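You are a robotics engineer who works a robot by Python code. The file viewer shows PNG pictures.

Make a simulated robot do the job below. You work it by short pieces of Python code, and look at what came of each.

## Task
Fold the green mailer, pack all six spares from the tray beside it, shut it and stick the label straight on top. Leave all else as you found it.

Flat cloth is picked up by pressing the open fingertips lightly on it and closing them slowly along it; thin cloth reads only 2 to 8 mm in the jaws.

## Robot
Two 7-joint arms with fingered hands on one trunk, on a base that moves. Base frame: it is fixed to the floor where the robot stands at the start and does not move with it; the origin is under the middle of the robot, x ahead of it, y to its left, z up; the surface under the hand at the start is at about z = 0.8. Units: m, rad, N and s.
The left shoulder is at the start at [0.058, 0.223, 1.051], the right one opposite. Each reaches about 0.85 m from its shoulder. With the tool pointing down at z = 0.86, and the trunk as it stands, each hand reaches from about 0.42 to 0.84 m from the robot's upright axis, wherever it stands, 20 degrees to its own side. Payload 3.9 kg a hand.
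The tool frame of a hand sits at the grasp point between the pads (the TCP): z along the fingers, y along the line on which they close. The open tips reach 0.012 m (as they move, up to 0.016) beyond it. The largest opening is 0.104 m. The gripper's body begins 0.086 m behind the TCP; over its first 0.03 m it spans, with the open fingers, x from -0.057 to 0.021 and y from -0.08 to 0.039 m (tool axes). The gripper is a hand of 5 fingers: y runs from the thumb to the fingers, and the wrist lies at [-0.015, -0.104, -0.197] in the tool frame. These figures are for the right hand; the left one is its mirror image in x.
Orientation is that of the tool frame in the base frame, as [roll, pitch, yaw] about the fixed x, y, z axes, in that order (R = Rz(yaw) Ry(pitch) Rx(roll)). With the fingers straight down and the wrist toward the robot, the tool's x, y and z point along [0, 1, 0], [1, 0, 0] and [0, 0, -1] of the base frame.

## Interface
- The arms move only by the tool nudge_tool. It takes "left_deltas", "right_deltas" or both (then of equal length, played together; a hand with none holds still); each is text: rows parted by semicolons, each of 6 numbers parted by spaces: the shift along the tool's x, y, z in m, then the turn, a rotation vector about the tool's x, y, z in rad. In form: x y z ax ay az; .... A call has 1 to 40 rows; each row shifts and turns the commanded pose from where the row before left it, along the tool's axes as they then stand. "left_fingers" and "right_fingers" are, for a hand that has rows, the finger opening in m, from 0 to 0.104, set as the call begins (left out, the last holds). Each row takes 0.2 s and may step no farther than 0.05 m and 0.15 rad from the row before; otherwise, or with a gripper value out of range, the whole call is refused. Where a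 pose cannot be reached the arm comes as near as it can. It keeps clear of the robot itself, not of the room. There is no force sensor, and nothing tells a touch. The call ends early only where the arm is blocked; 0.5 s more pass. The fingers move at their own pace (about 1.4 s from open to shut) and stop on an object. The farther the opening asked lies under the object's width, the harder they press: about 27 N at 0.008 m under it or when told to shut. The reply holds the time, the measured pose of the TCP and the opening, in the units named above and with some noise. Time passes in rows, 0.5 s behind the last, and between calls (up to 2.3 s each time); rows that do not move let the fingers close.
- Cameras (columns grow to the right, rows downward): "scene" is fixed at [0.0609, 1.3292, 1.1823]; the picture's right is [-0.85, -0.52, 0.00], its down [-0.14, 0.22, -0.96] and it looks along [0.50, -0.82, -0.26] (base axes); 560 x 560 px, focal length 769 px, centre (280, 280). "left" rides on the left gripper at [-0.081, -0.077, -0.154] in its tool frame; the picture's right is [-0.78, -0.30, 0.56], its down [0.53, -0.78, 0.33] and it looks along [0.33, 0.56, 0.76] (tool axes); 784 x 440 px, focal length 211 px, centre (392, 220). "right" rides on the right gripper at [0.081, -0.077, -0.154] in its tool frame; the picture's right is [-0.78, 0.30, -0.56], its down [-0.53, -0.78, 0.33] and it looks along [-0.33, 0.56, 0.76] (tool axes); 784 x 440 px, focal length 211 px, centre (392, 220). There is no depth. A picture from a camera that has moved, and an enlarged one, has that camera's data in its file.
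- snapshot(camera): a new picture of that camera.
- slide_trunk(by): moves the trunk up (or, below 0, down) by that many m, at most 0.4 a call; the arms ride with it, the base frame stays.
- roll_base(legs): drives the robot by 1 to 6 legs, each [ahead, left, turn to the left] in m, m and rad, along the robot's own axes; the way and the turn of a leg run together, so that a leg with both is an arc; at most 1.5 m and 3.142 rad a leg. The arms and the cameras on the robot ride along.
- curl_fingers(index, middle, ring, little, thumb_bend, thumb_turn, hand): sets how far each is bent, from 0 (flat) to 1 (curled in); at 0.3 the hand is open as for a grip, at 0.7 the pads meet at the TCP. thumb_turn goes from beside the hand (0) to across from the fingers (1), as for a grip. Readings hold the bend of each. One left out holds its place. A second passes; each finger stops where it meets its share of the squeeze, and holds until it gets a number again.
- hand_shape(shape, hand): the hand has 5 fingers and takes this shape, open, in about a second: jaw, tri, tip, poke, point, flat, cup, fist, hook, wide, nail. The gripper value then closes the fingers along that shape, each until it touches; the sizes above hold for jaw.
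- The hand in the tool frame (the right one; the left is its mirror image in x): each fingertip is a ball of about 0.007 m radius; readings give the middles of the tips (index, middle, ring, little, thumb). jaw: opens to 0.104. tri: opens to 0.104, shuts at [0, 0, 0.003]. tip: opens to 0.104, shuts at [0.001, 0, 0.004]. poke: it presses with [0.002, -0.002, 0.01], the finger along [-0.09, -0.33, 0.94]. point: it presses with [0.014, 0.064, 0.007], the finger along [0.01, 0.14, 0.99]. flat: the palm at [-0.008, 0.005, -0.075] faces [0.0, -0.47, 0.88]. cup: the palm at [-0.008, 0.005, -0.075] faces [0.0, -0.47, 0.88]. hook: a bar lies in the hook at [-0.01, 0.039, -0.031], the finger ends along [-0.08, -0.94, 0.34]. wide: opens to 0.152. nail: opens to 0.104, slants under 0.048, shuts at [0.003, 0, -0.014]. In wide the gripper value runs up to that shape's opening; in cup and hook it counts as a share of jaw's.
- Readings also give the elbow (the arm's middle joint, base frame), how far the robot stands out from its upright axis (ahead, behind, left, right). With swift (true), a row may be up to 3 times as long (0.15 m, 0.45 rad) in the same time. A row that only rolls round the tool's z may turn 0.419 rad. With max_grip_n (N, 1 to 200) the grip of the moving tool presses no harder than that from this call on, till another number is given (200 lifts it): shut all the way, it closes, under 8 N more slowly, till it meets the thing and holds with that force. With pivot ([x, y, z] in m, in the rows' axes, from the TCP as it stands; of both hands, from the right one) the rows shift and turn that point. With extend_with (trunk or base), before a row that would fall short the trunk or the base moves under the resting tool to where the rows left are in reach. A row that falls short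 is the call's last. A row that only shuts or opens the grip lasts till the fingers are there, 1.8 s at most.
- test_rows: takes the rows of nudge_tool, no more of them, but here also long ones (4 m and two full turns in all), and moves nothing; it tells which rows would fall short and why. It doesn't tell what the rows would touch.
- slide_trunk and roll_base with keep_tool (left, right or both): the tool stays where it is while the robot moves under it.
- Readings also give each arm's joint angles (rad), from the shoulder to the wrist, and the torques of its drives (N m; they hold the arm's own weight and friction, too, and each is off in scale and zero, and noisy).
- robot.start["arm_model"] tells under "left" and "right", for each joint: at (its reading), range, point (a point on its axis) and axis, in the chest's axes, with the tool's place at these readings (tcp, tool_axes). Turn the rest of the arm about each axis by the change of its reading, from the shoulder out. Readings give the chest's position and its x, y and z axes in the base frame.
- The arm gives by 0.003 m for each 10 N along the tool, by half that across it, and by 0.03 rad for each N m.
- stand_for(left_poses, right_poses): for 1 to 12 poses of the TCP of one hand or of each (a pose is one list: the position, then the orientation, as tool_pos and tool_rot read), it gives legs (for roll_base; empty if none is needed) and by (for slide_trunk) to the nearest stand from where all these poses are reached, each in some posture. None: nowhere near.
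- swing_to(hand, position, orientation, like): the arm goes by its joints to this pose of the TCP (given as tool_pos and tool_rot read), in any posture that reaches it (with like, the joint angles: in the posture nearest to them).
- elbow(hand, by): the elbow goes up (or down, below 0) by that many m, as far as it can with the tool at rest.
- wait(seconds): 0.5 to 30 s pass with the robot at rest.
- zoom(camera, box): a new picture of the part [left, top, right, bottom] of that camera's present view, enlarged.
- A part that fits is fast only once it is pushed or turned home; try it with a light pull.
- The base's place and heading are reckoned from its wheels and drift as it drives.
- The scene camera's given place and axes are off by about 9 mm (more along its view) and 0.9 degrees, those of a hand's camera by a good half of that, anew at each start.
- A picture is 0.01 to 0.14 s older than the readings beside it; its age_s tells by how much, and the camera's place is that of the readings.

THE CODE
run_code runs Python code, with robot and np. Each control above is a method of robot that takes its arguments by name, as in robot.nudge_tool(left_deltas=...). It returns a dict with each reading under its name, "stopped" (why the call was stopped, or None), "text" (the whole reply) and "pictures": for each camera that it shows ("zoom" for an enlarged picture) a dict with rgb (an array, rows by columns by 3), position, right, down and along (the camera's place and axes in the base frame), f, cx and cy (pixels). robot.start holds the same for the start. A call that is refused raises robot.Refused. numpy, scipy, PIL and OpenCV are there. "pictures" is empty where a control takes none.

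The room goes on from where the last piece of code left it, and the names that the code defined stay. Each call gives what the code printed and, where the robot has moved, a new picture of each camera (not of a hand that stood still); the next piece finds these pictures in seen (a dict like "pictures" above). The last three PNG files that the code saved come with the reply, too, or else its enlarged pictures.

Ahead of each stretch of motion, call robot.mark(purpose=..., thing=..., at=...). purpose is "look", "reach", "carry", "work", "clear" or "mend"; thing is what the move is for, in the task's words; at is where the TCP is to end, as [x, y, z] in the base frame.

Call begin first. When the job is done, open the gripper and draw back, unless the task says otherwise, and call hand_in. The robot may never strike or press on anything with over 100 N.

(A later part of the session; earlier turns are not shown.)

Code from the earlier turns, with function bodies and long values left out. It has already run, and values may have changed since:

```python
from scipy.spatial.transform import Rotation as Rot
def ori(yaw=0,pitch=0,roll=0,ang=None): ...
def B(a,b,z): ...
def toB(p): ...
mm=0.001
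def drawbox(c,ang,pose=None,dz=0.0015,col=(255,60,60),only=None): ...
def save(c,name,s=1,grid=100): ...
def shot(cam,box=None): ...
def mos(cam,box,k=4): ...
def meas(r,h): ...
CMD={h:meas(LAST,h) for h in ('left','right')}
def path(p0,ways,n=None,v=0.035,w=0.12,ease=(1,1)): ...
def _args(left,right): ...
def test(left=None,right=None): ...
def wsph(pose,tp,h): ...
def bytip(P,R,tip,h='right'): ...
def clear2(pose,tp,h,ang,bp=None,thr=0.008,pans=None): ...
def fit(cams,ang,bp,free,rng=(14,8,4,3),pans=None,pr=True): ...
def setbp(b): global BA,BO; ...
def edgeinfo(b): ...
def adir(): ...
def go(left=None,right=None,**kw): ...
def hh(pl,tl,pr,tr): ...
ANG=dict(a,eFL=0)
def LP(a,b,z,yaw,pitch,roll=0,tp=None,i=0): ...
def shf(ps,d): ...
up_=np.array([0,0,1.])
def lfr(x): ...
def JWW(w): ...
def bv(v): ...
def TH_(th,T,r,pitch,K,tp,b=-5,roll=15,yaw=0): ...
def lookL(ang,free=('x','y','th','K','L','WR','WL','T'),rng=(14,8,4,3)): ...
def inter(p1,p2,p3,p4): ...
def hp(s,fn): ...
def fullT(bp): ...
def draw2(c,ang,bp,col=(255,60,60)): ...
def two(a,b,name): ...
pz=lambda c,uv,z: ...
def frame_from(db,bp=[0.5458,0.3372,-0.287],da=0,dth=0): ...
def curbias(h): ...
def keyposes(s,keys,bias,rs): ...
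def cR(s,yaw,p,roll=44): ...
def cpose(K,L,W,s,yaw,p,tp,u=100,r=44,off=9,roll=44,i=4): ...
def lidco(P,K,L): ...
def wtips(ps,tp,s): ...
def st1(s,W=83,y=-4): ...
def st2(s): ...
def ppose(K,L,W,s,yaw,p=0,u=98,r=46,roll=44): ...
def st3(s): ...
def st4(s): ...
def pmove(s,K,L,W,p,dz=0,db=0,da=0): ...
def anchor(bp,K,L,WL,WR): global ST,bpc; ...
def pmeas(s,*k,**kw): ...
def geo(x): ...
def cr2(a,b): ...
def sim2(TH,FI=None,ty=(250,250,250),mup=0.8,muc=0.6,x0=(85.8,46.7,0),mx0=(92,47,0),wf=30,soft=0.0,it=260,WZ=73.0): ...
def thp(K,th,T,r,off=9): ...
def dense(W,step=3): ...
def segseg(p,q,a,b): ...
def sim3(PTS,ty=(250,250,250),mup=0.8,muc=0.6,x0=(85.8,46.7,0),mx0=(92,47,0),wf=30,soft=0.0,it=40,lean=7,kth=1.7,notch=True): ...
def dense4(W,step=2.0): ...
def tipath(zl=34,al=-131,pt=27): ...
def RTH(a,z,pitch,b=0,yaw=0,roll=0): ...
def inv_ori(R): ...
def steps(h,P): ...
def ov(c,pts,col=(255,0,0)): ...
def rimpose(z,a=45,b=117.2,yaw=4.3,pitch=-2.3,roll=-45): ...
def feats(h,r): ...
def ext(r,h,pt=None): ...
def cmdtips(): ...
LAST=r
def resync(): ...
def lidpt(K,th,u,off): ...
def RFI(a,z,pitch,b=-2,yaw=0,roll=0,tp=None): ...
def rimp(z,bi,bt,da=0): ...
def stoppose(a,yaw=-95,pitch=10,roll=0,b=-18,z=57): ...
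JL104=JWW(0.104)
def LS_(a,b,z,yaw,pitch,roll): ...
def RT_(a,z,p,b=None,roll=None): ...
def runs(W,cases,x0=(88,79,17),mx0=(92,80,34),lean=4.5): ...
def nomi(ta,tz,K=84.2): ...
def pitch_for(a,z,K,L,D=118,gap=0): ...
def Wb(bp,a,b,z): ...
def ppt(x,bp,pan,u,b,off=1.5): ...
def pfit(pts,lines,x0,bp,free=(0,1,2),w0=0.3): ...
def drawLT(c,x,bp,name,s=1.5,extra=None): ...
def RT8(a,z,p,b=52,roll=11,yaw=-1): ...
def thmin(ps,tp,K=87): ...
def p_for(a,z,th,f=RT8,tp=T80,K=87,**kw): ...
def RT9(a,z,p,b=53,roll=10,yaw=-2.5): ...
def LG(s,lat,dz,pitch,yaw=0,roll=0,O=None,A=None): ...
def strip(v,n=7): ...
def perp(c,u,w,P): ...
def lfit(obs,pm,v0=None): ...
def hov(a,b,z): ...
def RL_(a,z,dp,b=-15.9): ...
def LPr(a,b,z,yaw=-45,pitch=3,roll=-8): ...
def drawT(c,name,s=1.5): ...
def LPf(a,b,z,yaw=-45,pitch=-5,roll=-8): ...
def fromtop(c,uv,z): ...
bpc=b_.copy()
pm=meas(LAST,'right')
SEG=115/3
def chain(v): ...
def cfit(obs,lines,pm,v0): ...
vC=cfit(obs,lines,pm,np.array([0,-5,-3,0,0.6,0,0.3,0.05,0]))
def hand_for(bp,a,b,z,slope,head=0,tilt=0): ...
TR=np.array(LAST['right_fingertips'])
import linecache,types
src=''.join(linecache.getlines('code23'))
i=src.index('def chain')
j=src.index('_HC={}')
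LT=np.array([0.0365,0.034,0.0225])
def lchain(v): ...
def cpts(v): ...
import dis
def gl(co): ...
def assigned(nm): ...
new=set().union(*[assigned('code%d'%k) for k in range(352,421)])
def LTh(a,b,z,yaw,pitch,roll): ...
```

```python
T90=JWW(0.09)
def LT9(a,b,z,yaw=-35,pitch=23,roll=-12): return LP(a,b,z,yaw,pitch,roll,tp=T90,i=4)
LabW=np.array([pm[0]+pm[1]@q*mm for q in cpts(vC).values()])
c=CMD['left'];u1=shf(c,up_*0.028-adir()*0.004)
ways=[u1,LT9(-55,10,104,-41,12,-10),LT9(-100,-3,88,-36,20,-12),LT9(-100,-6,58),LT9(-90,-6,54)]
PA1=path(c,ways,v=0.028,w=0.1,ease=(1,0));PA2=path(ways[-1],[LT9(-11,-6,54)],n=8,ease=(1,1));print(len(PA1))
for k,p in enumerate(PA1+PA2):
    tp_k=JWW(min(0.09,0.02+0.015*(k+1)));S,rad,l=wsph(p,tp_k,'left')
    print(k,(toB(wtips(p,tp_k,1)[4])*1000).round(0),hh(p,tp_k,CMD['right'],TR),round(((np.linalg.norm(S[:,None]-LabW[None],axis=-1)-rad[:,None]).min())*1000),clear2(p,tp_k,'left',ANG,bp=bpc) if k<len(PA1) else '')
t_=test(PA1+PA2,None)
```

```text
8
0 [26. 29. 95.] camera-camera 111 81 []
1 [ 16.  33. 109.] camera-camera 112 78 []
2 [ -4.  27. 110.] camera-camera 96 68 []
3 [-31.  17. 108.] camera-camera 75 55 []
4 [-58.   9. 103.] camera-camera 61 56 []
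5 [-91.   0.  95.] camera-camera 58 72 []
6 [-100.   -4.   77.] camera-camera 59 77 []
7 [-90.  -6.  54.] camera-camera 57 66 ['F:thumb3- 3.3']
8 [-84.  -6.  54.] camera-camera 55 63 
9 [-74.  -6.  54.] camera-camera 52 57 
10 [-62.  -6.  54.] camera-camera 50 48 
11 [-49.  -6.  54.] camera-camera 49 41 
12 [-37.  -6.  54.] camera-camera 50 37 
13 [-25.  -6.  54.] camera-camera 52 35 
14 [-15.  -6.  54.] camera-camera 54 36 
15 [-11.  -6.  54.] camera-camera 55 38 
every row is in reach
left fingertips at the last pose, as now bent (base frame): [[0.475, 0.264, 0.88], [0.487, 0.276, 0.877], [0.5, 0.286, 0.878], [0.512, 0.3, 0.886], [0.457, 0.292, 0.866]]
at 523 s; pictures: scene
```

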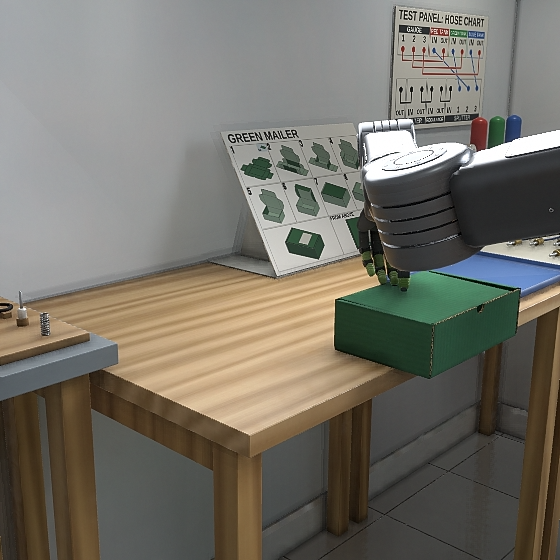

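```python
robot.mark(purpose='mend',thing='push the mailer back onto the table',at=[float(x) for x in LT9(-11,-6,54)[0]])
u1=shf(c,up_*0.024)
r=go(path(c,[u1],n=3,ease=(1,0)),None)
ways=[LT9(-50,12,113,-42,11,-10),LT9(-102,-2,100,-37,19,-12),LT9(-106,-6,68),LT9(-97,-6,54)]
PA1=path(u1,ways,n=9,ease=(0,1))
r=go(PA1,None,left_fingers=0.09)
cs=shot('scene',[310,230,540,400]);save(drawbox(cs,ANG,bpc),'b.png',1.5)
```

```text
t 525.2 stopped None
left B [ 44.9   8.1 103.9] err mm [ 0.9 -1.3 -1.4] rot [-0.002 -0.001 -0.002] w 0.0189 q [ 1.37  0.25 -1.3   1.33  1.37 -1.1   0.07] el [0.32 0.68 1.07]
   bend [0.62, 0.62, 0.63, 0.62, 0.63, 1.0] tipsB [[51.0, -8.8, 99.7], [63.5, 2.9, 97.7], [76.4, 13.0, 99.2], [91.5, 21.7, 107.9], [32.9, 21.7, 102.2]]
right B [  14.3 -192.7  171.4] err mm [2.  0.8 1.4] rot [ 0.01  -0.007 -0.006] w 0.0077 q [ 0.52  1.03 -0.82  2.43 -0.36 -1.38  1.35] el [ 0.06 -0.08  0.99]
   bend [0.69, 0.69, 0.71, 0.7, 0.65, 1.0] tipsB [[23.7, -187.2, 174.9], [21.8, -203.8, 174.7], [13.1, -220.1, 175.5], [8.6, -234.0, 186.0], [7.0, -191.1, 160.2]]
EXTRA ["left joints allow a turn about the tool's z of: [1.047, -2.269]"]
t 527.4 stopped None
left B [-56.7 -32.   75.5] err mm [ 0.8  0.7 -0.5] rot [-0.005 -0.001 -0.002] w 0.0932 q [ 0.95  0.48 -1.28  2.01  0.44 -0.82  0.86] el [0.26 0.76 0.96]
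   bend [0.35, 0.35, 0.35, 0.36, 0.33, 0.98] tipsB [[-20.3, -64.8, 94.0], [-9.9, -51.8, 90.7], [-0.1, -40.1, 89.9], [6.2, -20.8, 101.8], [-95.4, -5.2, 51.7]]
right B [  14.  -192.8  171.5] err mm [1.7 0.8 1.5] rot [ 0.01  -0.008 -0.005] w 0.0077 q [ 0.52  1.03 -0.82  2.43 -0.36 -1.38  1.35] el [ 0.06 -0.08  0.99]
   bend [0.69, 0.69, 0.71, 0.7, 0.65, 1.0] tipsB [[23.4, -187.3, 175.0], [21.5, -203.9, 174.8], [12.8, -220.1, 175.6], [8.2, -234.0, 186.1], [7.3, -191.8, 160.3]]
EXTRA ["left joints allow a turn about the tool's z of: [0.524, -1.571]"]
at 527 s; pictures: scene, left, b.png
```

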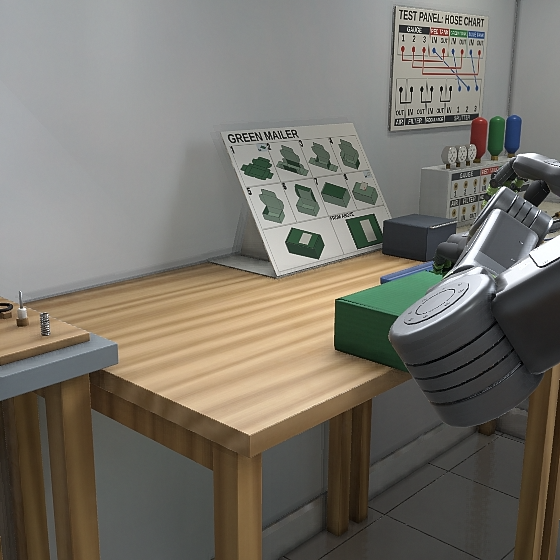

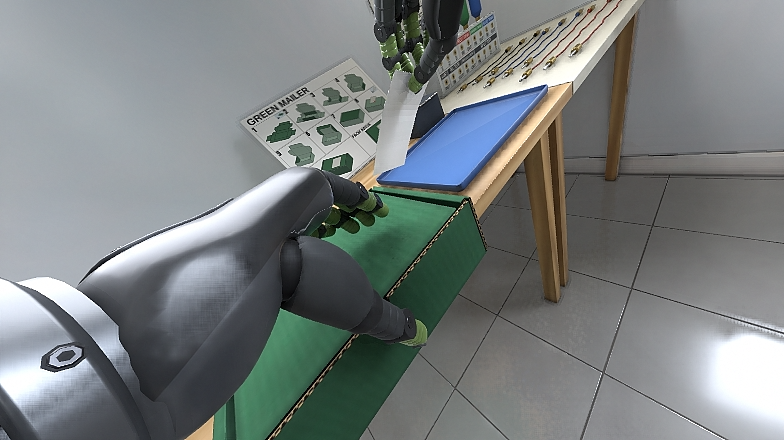

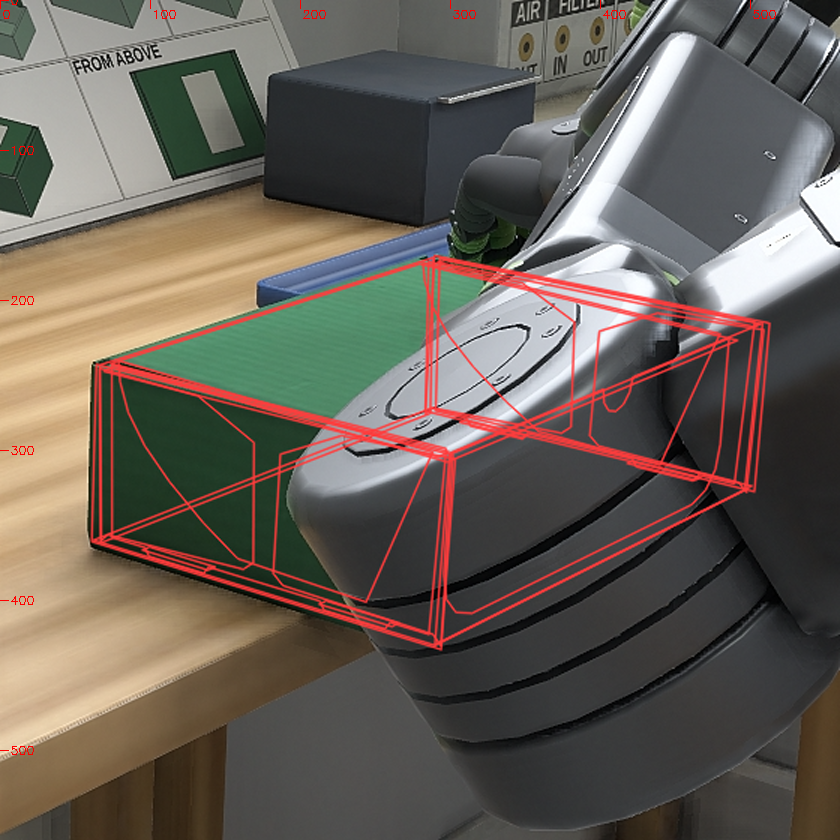

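```python
zl0=shot('left',[350,20,470,180]);save(zl0,'a.png',1.5)
pe=LT9(-11,-6,57)
r=go(path(CMD['left'],[pe],n=9),None)
cl,cs=mos('left',None,2),shot('scene',[260,220,520,400]);cr=mos('right',None,2)
a_,b_=fit([cl,cr,cs],ANG,np.r_[B(0.075,0,0)[:2],bpc[2]],['x','y','th'],rng=(24,14,8,4,3),pans=['F','SL','SR','K'])
print(toB(np.r_[b_[:2],0.8])*1000,np.degrees(b_[2]-bpc[2]));edgeinfo(b_)
save(drawbox(cs,ANG,b_),'b.png',1.5);save(drawbox(cl,ANG,b_),'c.png',0.8)
```

```text
t 529.5 stopped None
left B [ 28.3 -33.3  79.1] err mm [-0.1 -0.7  0.1] rot [-0.004  0.    -0.001] w 0.0913 q [ 1.11  0.39 -1.32  1.69  0.67 -0.65  0.71] el [0.29 0.73 0.99]
   bend [0.35, 0.35, 0.35, 0.36, 0.35, 0.98] tipsB [[64.7, -66.1, 97.5], [75.1, -53.2, 94.3], [84.9, -41.4, 93.5], [91.2, -22.2, 105.4], [-10.3, -6.5, 55.4]]
right B [  13.8 -192.8  171.6] err mm [1.5 0.7 1.6] rot [ 0.007 -0.007 -0.004] w 0.0073 q [ 0.52  1.03 -0.82  2.43 -0.36 -1.38  1.35] el [ 0.06 -0.08  0.99]
   bend [0.69, 0.69, 0.71, 0.7, 0.65, 1.0] tipsB [[23.2, -187.3, 175.1], [21.3, -203.9, 175.0], [12.6, -220.2, 175.6], [8.0, -234.1, 186.1], [6.0, -190.8, 159.4]]
EXTRA ["left joints allow a turn about the tool's z of: [0.349, -2.793]"]
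fit {'x': 0.5213, 'y': 0.3062, 'th': -0.1405} n 370 inl 193 med 0.96
[76.3228  2.3629  0.    ] 3.0167804958582214
centre depth 106.5 lateral -384.6 turn vs table 3.8
at 530 s; pictures: scene, left, a.png, b.png, c.png
```

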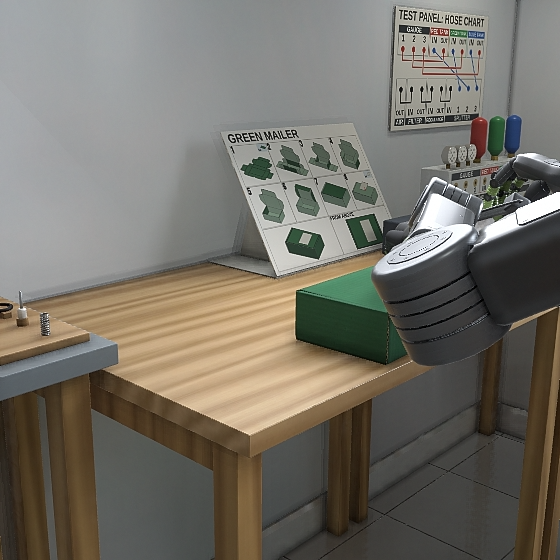

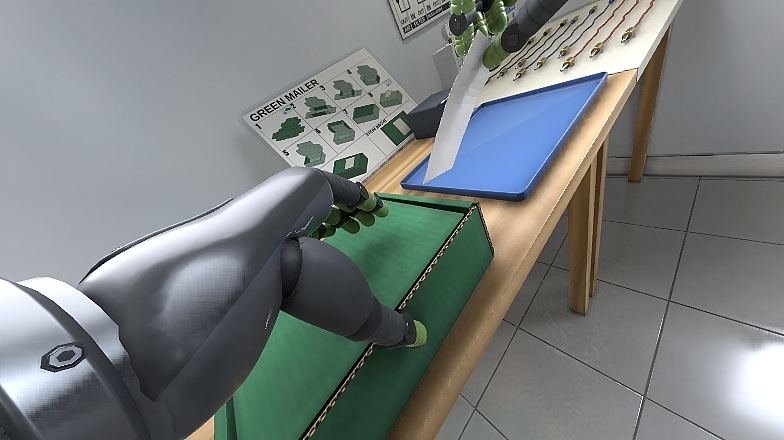

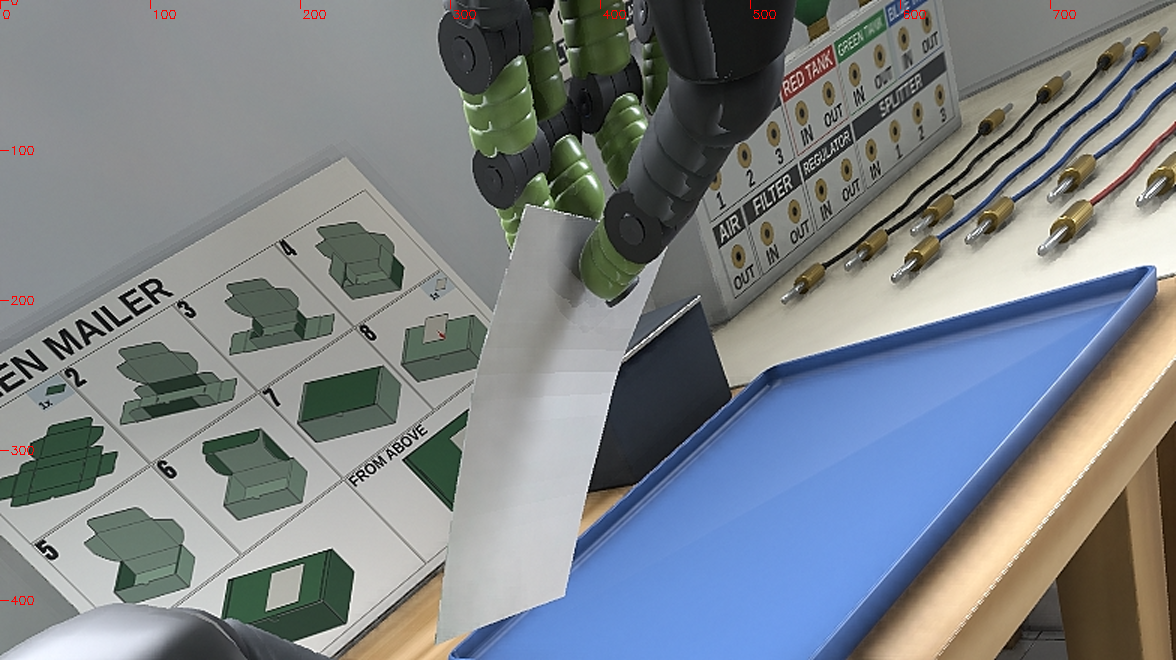

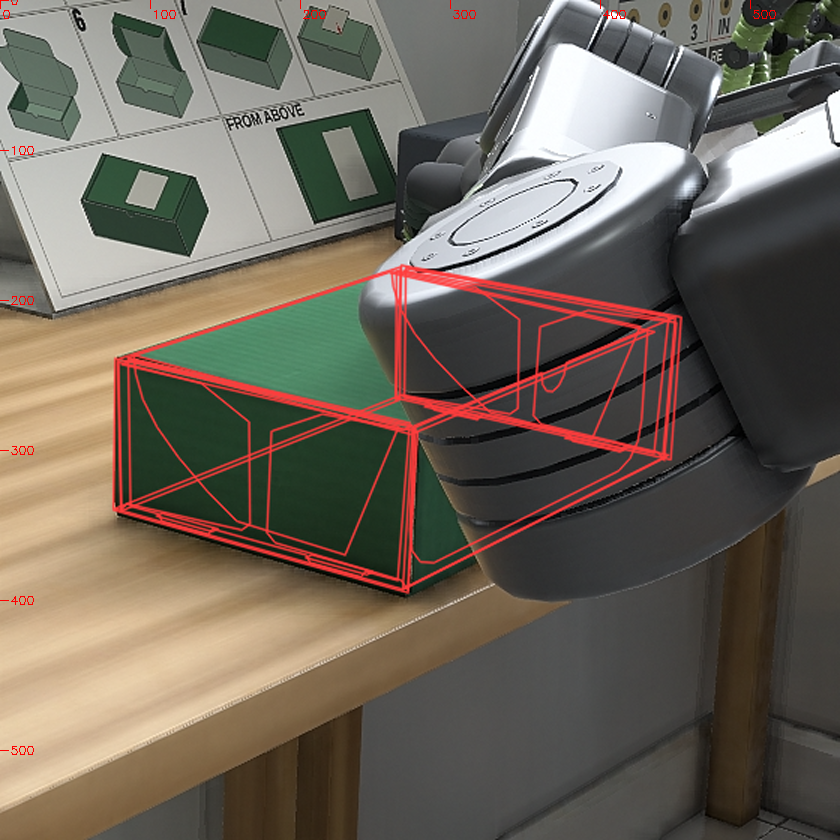

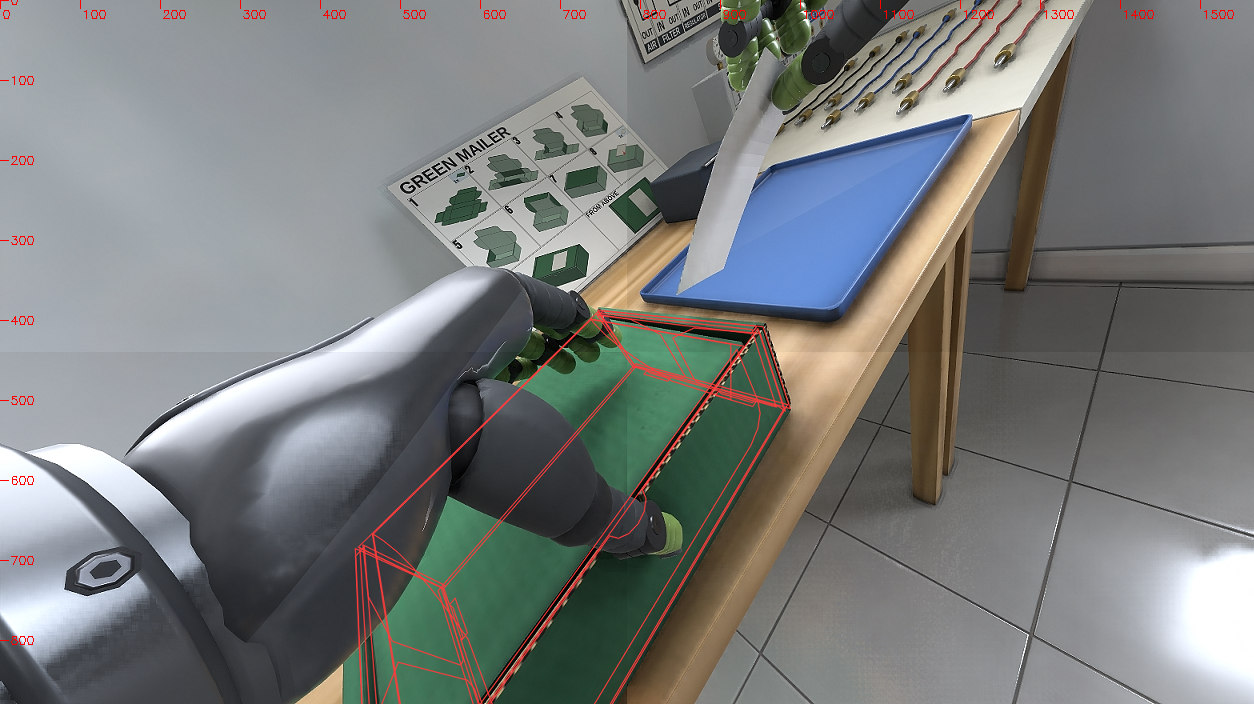

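```python
bpc=b_.copy();setbp(bpc)
pm=meas(LAST,'right')
zr2=shot('right',[260,200,440,310]);zl1=shot('left',[400,20,520,200]);save(zl1,'a.png',1.6);save(zr2,'b.png',1.6)
```

```text
at 530 s; pictures: a.png, b.png
```

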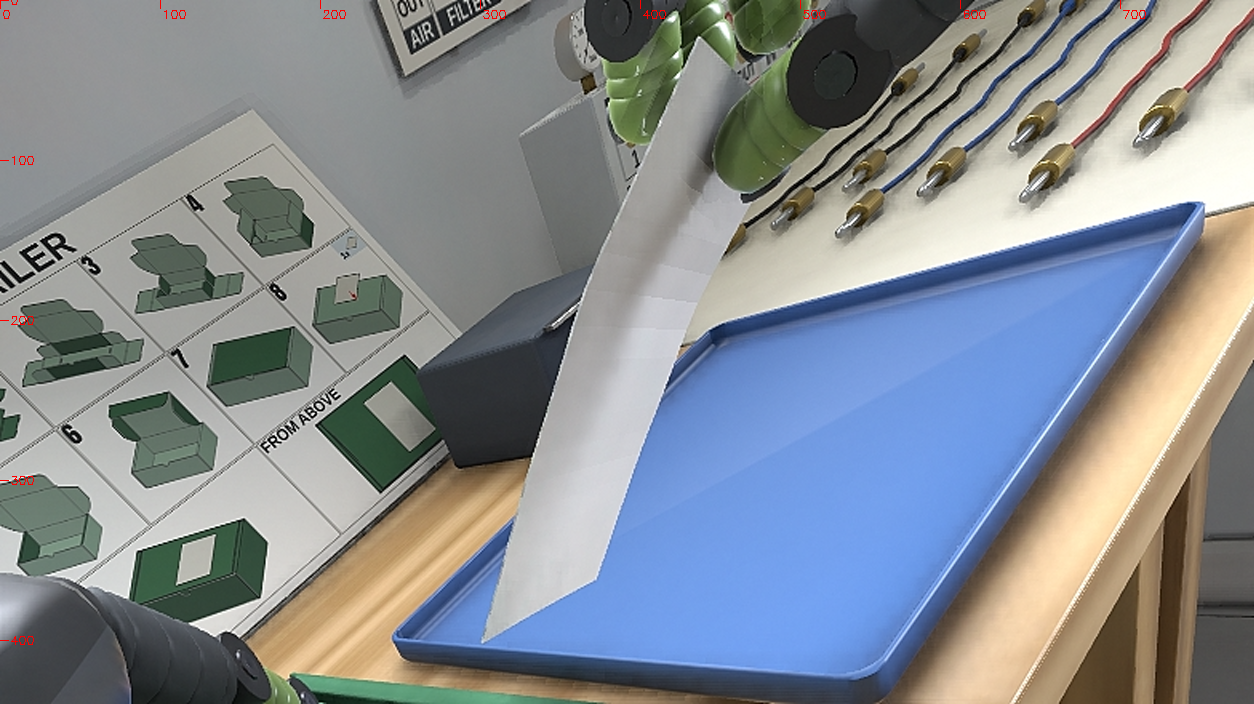

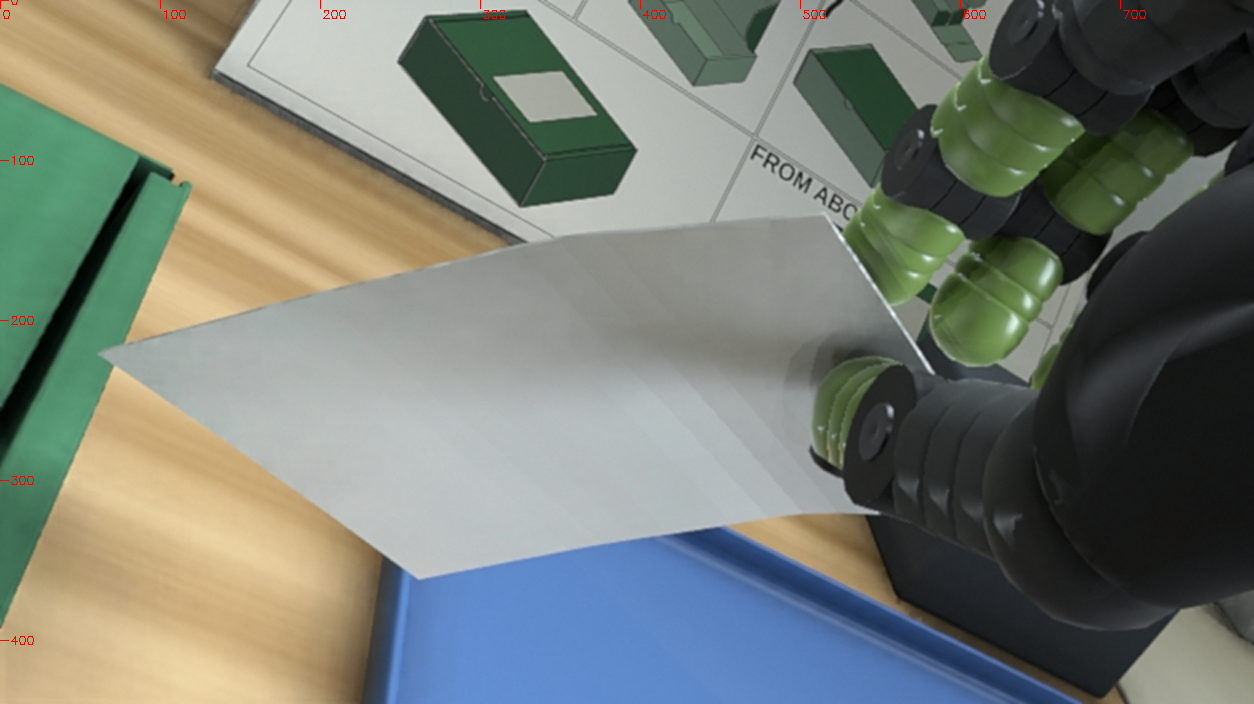

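```python
obs=[(zr2,60,221,'FL'),(zr2,263,362,'FR'),(zr2,515,134,'NL'),(zl1,300.5,402,'FL'),(zl1,373,362,'FR'),(zl1,435.5,23.5,'NL')]
lines=[(zr2,583,234,'NL','NR'),(zr2,420,141,'NL','AL'),(zr2,300,158,'A2L','FL'),(zr2,400,336,'A2R','FR'),(zr2,535,321,'NR','AR'),(zl1,397,112,'NL','AL'),(zl1,350,225,'A2L','FL'),(zl1,412,256,'A2R','FR'),(zl1,456,147,'NR','AR'),(zl1,466,52,'NL','NR')]
vC=cfit(obs,lines,pm,vC)
P_,Rs=lchain(vC);TR=np.array(LAST['right_fingertips']);print('balls in near piece (s,lat,n):',((TR*1000-P_[0])@Rs[0]).round(1))
RN0=Rs[0].copy();PN0=P_[0].copy()*mm
for sl in (38,42,46):
    aN=60.5-2*SEG-SEG*np.cos(np.radians(sl));zN=72+SEG*np.sin(np.radians(sl))
    ps=hand_for(bpc,aN,-18.5,zN,sl);print(sl,round(aN,1),round(zN,1),clear2(ps,TR,'right',ANG,bp=bpc,thr=0.012),inv_ori(ps[1]),(toB(ps[0]+ps[1]@[-0.015,-0.104,-0.197])*1000).round(0))
    for w in(0.03,0.04):
        tpw=JWW(w);pl=bytip(B(0.040,-0.026,0.078),ori(-40,0,-8),tpw[[0,1,2]].mean(0),'left')
        print('   ',w,hh(pl,tpw,ps,TR),(np.array([toB(x) for x in wtips(pl,tpw,1)])*1000).round(0).tolist())
```

```text
[-4.6 -6.2 -0.7] [ 6.1 30.9  0.   9.3  6.4  0.1] [ 0.6 -0.9  1.2  0.2 -0.5  0.6  0.1 -0.2  1.1 -0.3  0.7 -1.3 -0.2  0.6 -1.1 -0.4 -0.1 -1.4 -0.8  0.8  0.5  0.2  1.2 -0.4 -0.8  0.  -1.3  0.2 -0.2  0.2  0. ]
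balls in near piece (s,lat,n): [[  7.9   7.3  15.7]
 [ -0.8  -6.9  14.5]
 [-13.9 -18.6   8.7]
 [-30.1 -25.7  12.1]
 [  6.9   3.2  -7.6]]
38 -46.4 95.6 ['F:thumb2+ 6.3', 'L:thumb2- 6.0', 'T:thumb2+ 7.8'] [  3.0608  57.775  -33.4625] [-247.   70.  103.]
    0.03 thumb2-index2 9 [[29.0, -39.0, 79.0], [40.0, -26.0, 77.0], [51.0, -14.0, 78.0], [63.0, -1.0, 90.0], [-1.0, -5.0, 80.0]]
    0.04 thumb2-index2 7 [[29.0, -39.0, 79.0], [40.0, -26.0, 77.0], [51.0, -14.0, 78.0], [62.0, -1.0, 91.0], [-9.0, 1.0, 80.0]]
42 -44.7 97.7 ['F:thumb2+ 9.9', 'L:thumb2- 9.4', 'T:thumb2+ 11.4'] [  2.762   53.7802 -33.1014] [-244.   70.  119.]
    0.03 thumb2-index2 7 [[29.0, -39.0, 79.0], [40.0, -26.0, 77.0], [51.0, -14.0, 78.0], [63.0, -1.0, 90.0], [-1.0, -5.0, 80.0]]
    0.04 thumb1-index2 4 [[29.0, -39.0, 79.0], [40.0, -26.0, 77.0], [51.0, -14.0, 78.0], [62.0, -1.0, 91.0], [-9.0, 1.0, 80.0]]
46 -42.8 99.6 ['L:thumb3- 11.9'] [  2.5275  49.7844 -32.8031] [-240.   70.  135.]
    0.03 thumb1-index2 3 [[29.0, -39.0, 79.0], [40.0, -26.0, 77.0], [51.0, -14.0, 78.0], [63.0, -1.0, 90.0], [-1.0, -5.0, 80.0]]
    0.04 thumb1-index2 1 [[29.0, -39.0, 79.0], [40.0, -26.0, 77.0], [51.0, -14.0, 78.0], [62.0, -1.0, 91.0], [-9.0, 1.0, 80.0]]
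at 530 s; pictures: none, as the robot has not moved
```

```python
sl=39;aN=60.5-2*SEG-SEG*np.cos(np.radians(sl));zN=72+SEG*np.sin(np.radians(sl));psF=hand_for(bpc,aN,-18.5,zN,sl)
T30=JWW(0.03)
def LP3(a,b,z,yaw=-65,pitch=2,roll=-7): return bytip(B(a*mm,b*mm,z*mm),ori(yaw,pitch,roll),T30[[0,1,2]].mean(0),'left')
for yaw,pitch,roll in[(-55,2,-7),(-65,2,-7),(-72,2,-6)]:
    pl=LP3(28,-33,77,yaw,pitch,roll);print(yaw,hh(pl,T30,psF,TR),(np.array([toB(x) for x in wtips(pl,T30,1)])*1000).round(0).tolist())
    t_=robot.test_rows(**_args(path(CMD['left'],[shf(CMD['left'],up_*0.06),shf(pl,up_*0.03),shf(pl,-up_*0.005)],v=0.045),None));print('   ',t_['text'].split('\n')[0][:200])
c=CMD['left'];print((toB(wtips(c,T90,1)[4])*1000).round(1),inv_ori(c[1]))
sb=LP3(42,62,118,-55,5,-14)
la=[LT9(-95,-6,64,-38,22,-12),LT9(-94,6,96,-40,16,-12)]
PL1=path(c,la,n=4,ease=(1,0))
PL2=path(la[-1],[LT9(-55,75,122,-48,8,-13),sb],n=10,ease=(0,1))
hv=hand_for(bpc,-32,-18.5,152,22)
PR2=path(CMD['right'],[hand_for(bpc,-50,-160,185,30,head=14,tilt=11),hand_for(bpc,-38,-70,172,23,head=2,tilt=1),hv],n=12)
PL2=PL2+[sb]*2
vD=vC.copy();vD[6]=np.radians(19)
for k,(pl,pr) in enumerate(zip(PL2,PR2)):
    tpk=JWW(max(0.03,0.09-0.015*k));D=cpts(vD);Lw=np.array([pr[0]+pr[1]@q*mm for q in D.values()]);S,rad,l=wsph(pl,tpk,'left')
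    print(k,hh(pl,tpk,pr,TR),round((np.linalg.norm(S[:,None]-Lw[None],axis=-1)-rad[:,None]).min()*1000),[(toB(pr[0]+pr[1]@D[n]*mm)*1000).round(0).tolist() for n in('FL','FR')],clear2(pl,tpk,'left',ANG,bp=bpc),clear2(pr,TR,'right',ANG,bp=bpc))
t_=test(PL1+PL2,[CMD['right']]*4+PR2)
```

```text
-55 thumb2-index2 9 [[14.0, -42.0, 78.0], [28.0, -33.0, 76.0], [42.0, -24.0, 78.0], [56.0, -15.0, 90.0], [-7.0, -2.0, 77.0]]
    every row is in reach
-65 thumb2-index2 20 [[13.0, -40.0, 78.0], [28.0, -33.0, 76.0], [43.0, -27.0, 78.0], [58.0, -20.0, 90.0], [-1.0, 3.0, 77.0]]
    every row is in reach
-72 thumb2-index2 26 [[12.0, -38.0, 78.0], [28.0, -33.0, 76.0], [44.0, -28.0, 78.0], [60.0, -24.0, 90.0], [4.0, 6.0, 77.0]]
    every row is in reach
[-87.6  -3.8  57. ] [-38.0168  23.     -12.    ]
0 camera-camera 81 68 [[-37.0, -113.0, 93.0], [-20.0, -182.0, 65.0]] [] []
1 camera-camera 91 79 [[-24.0, -113.0, 98.0], [-7.0, -183.0, 74.0]] [] []
2 camera-camera 98 90 [[-9.0, -110.0, 104.0], [6.0, -182.0, 84.0]] [] []
3 camera-camera 106 101 [[5.0, -105.0, 108.0], [18.0, -178.0, 92.0]] [] []
4 camera-camera 115 109 [[18.0, -99.0, 112.0], [30.0, -173.0, 98.0]] [] []
5 camera-camera 122 108 [[29.0, -89.0, 112.0], [38.0, -164.0, 102.0]] [] []
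6 camera-camera 126 96 [[37.0, -70.0, 110.0], [44.0, -145.0, 103.0]] [] []
7 index1-index3 121 80 [[44.0, -47.0, 106.0], [48.0, -122.0, 103.0]] [] []
8 index1-index3 106 64 [[51.0, -26.0, 103.0], [53.0, -102.0, 102.0]] [] []
9 index1-index3 89 45 [[54.0, -4.0, 95.0], [55.0, -80.0, 95.0]] [] []
10 index1-index3 74 32 [[57.0, 12.0, 88.0], [57.0, -64.0, 88.0]] [] []
11 index1-index3 67 26 [[58.0, 20.0, 84.0], [58.0, -56.0, 84.0]] [] []
every row is in reach
left fingertips at the last pose, as now bent (base frame): [[0.57, 0.328, 0.923], [0.585, 0.335, 0.919], [0.6, 0.342, 0.919], [0.616, 0.352, 0.931], [0.528, 0.424, 0.913]]
right fingertips at the last pose, as now bent (base frame): [[0.5, 0.298, 0.962], [0.49, 0.285, 0.965], [0.475, 0.276, 0.965], [0.459, 0.271, 0.974], [0.49, 0.295, 0.942]]
at 530 s; pictures: scene
```

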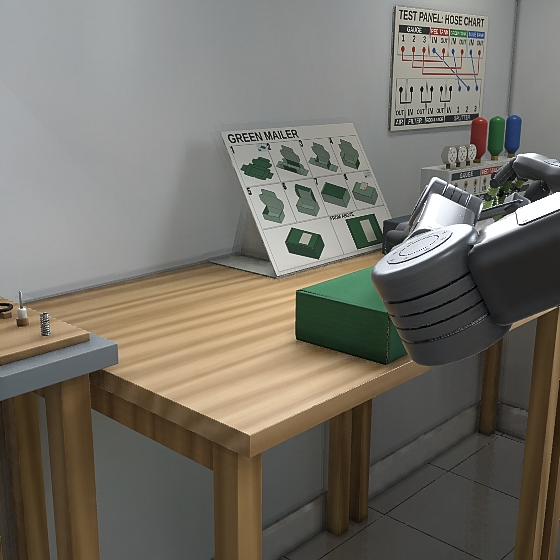

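```python
robot.mark(purpose='clear',thing="the mailer's front wall",at=[float(x) for x in sb[0]])
r=go(PL1,None)
robot.mark(purpose='mend',thing='lay the label on the lid again',at=[float(x) for x in psF[0]])
r=go(PL2,PR2,left_fingers=0.03)
tgt=[B((2.5+sa*58)*mm,(-19.3+sb_*37.6)*mm,(71.3+sa*1.8)*mm) for sa,sb_ in((1,1),(1,-1),(-1,-1),(-1,1))]
cl,cr,cs=mos('left',None,2),mos('right',None,2),shot('scene',[260,200,520,400])
drawT(cl,'a.png',0.8);drawT(cr,'b.png',0.8);drawT(cs,'c.png',1.6)
```

```text
t 530.9 stopped None
left B [-56.1 -26.5 110.3] err mm [-0.9 -1.  -1.7] rot [-0.011  0.004  0.002] w 0.0924 q [ 1.26  0.39 -1.36  1.7   0.92 -0.76  0.64] el [0.3  0.72 1.04]
   bend [0.35, 0.35, 0.35, 0.36, 0.34, 0.98] tipsB [[-21.4, -63.6, 123.0], [-10.2, -51.3, 119.7], [0.5, -40.4, 118.9], [9.6, -22.7, 131.5], [-94.1, 5.2, 92.1]]
right B [ -72.2 -191.7  171.2] err mm [2.  0.6 1.2] rot [ 0.009 -0.008 -0.005] w 0.0074 q [ 0.52  1.03 -0.82  2.43 -0.36 -1.38  1.35] el [ 0.06 -0.08  0.99]
   bend [0.69, 0.69, 0.71, 0.7, 0.65, 1.0] tipsB [[-62.5, -186.6, 174.7], [-65.3, -203.1, 174.5], [-74.8, -218.9, 175.3], [-80.2, -232.5, 185.8], [-79.2, -188.7, 158.8]]
EXTRA ["left joints allow a turn about the tool's z of: [2.443, -2.967]"]
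t 534.4 stopped None
left B [ 20.6  74.2 121. ] err mm [-0.4 -0.5 -0.2] rot [-0.006  0.004 -0.001] w 0.0305 q [ 1.38  0.33 -1.24  1.09  1.72 -1.05 -0.37] el [0.32 0.7  1.08]
   bend [0.58, 0.59, 0.58, 0.58, 0.58, 1.0] tipsB [[27.5, 52.2, 121.1], [41.4, 61.9, 116.2], [54.2, 71.2, 116.5], [70.9, 78.9, 124.2], [6.8, 91.3, 115.6]]
right B [-30.  -13.4 156.7] err mm [-2.5  1.4 -0.3] rot [ 0.009  0.001 -0.013] w 0.0078 q [ 0.68  0.2  -1.22  1.65 -1.34 -1.68  1.21] el [0.17 0.14 0.88]
   bend [0.69, 0.69, 0.71, 0.7, 0.65, 1.0] tipsB [[-21.2, -9.8, 163.1], [-29.7, -24.0, 165.5], [-44.0, -35.7, 165.3], [-57.5, -42.8, 174.8], [-30.9, -14.2, 141.7]]
EXTRA ["left joints allow a turn about the tool's z of: [0.524, -2.443]", "right joints allow a turn about the tool's z of: [1.047, -4.538]"]
at 534 s; pictures: scene, right, left, a.png, b.png, c.png
```

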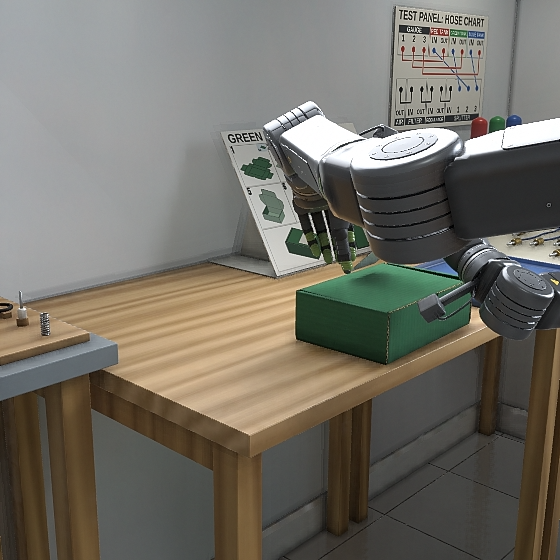

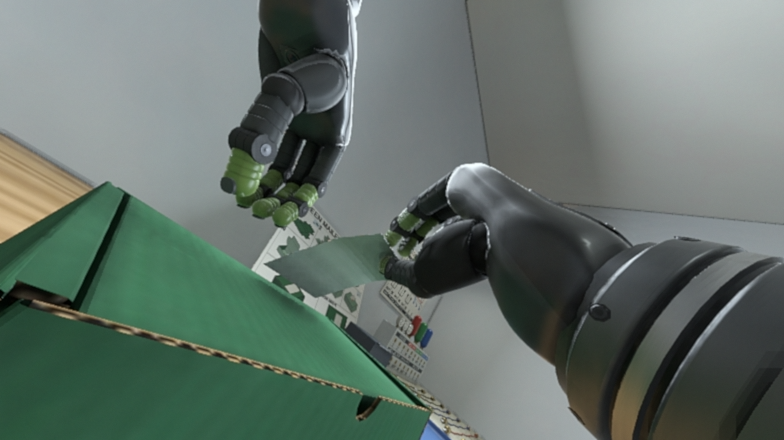

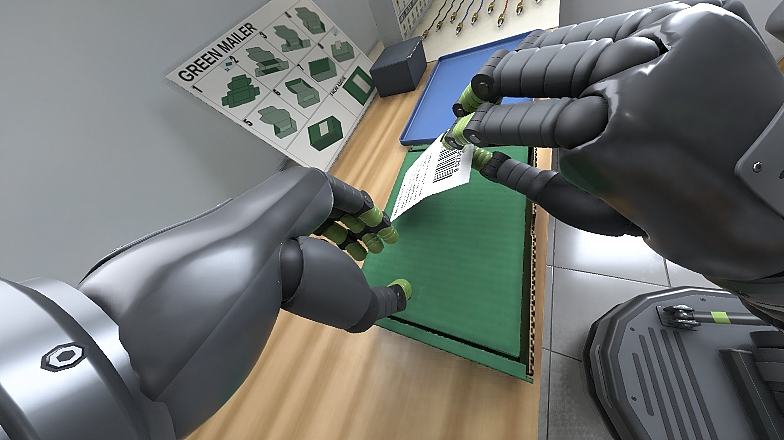

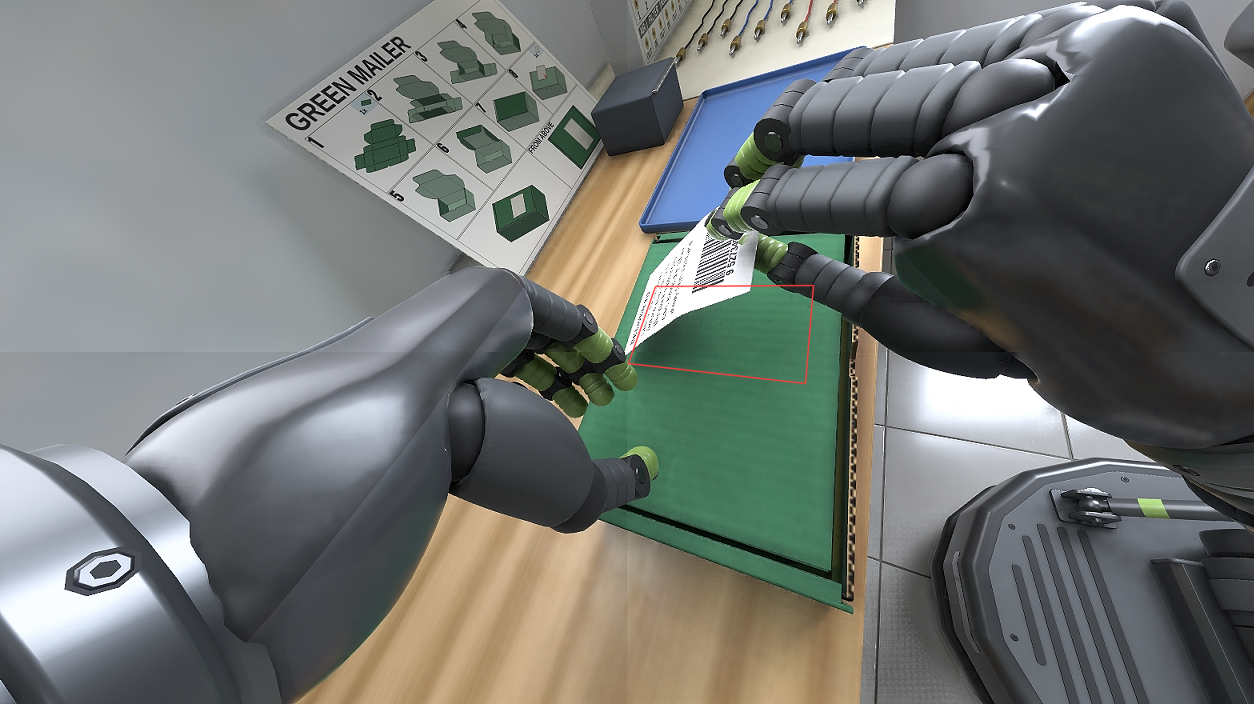

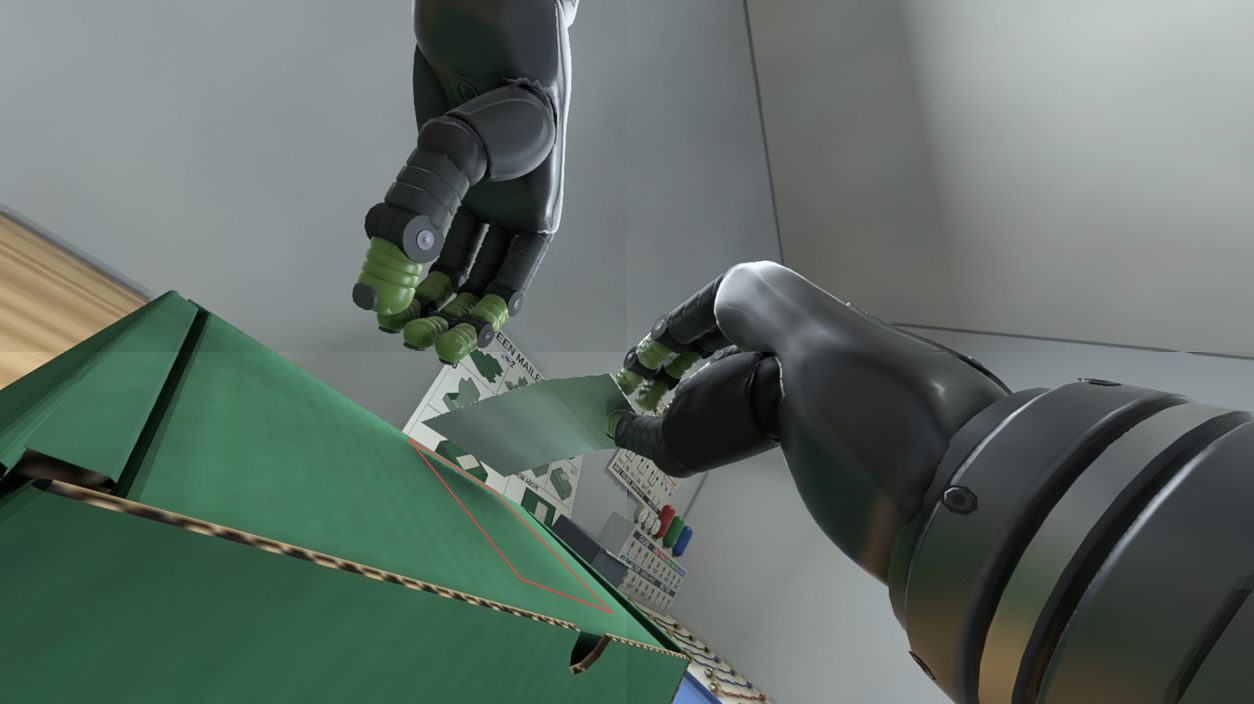

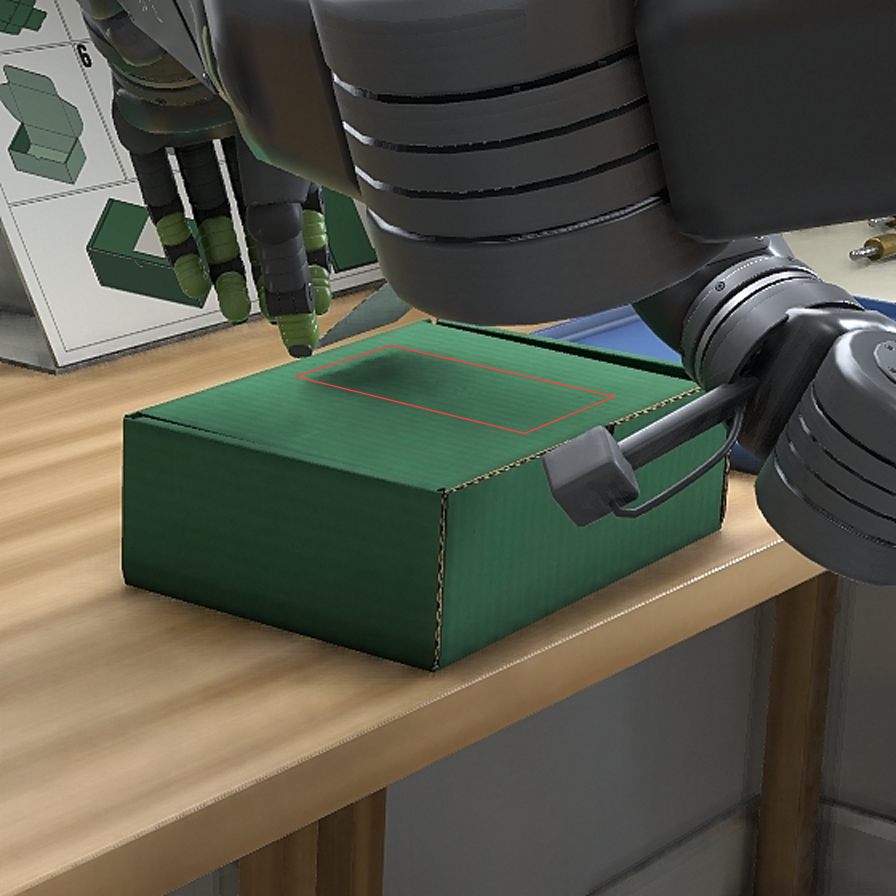

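```python
a_,b_=fit([cl,cr,cs],ANG,bpc,['x','y','th'],rng=(8,4,3),pans=['F','SL','SR'])
print(toB(np.r_[b_[:2],0.8])*1000,np.degrees(b_[2]-bpc[2]))
bpc=b_.copy();setbp(bpc)
tgt=[B((2.5+sa*58)*mm,(-19.3+sb_*37.6)*mm,(71.3+sa*1.8)*mm) for sa,sb_ in((1,1),(1,-1),(-1,-1),(-1,1))]
zl=shot('left',[370,120,500,230]);zr=shot('right',[255,215,410,310]);save(zl,'a.png',1.6);save(zr,'b.png',1.6)
save(drawbox(cl,ANG,bpc),'c.png',0.8)
```

```text
fit {'x': 0.5182, 'y': 0.3042, 'th': -0.1583} n 318 inl 207 med 0.74
[-2.8136 -2.4035  0.    ] -1.024548196977297
at 534 s; pictures: a.png, b.png, c.png
```

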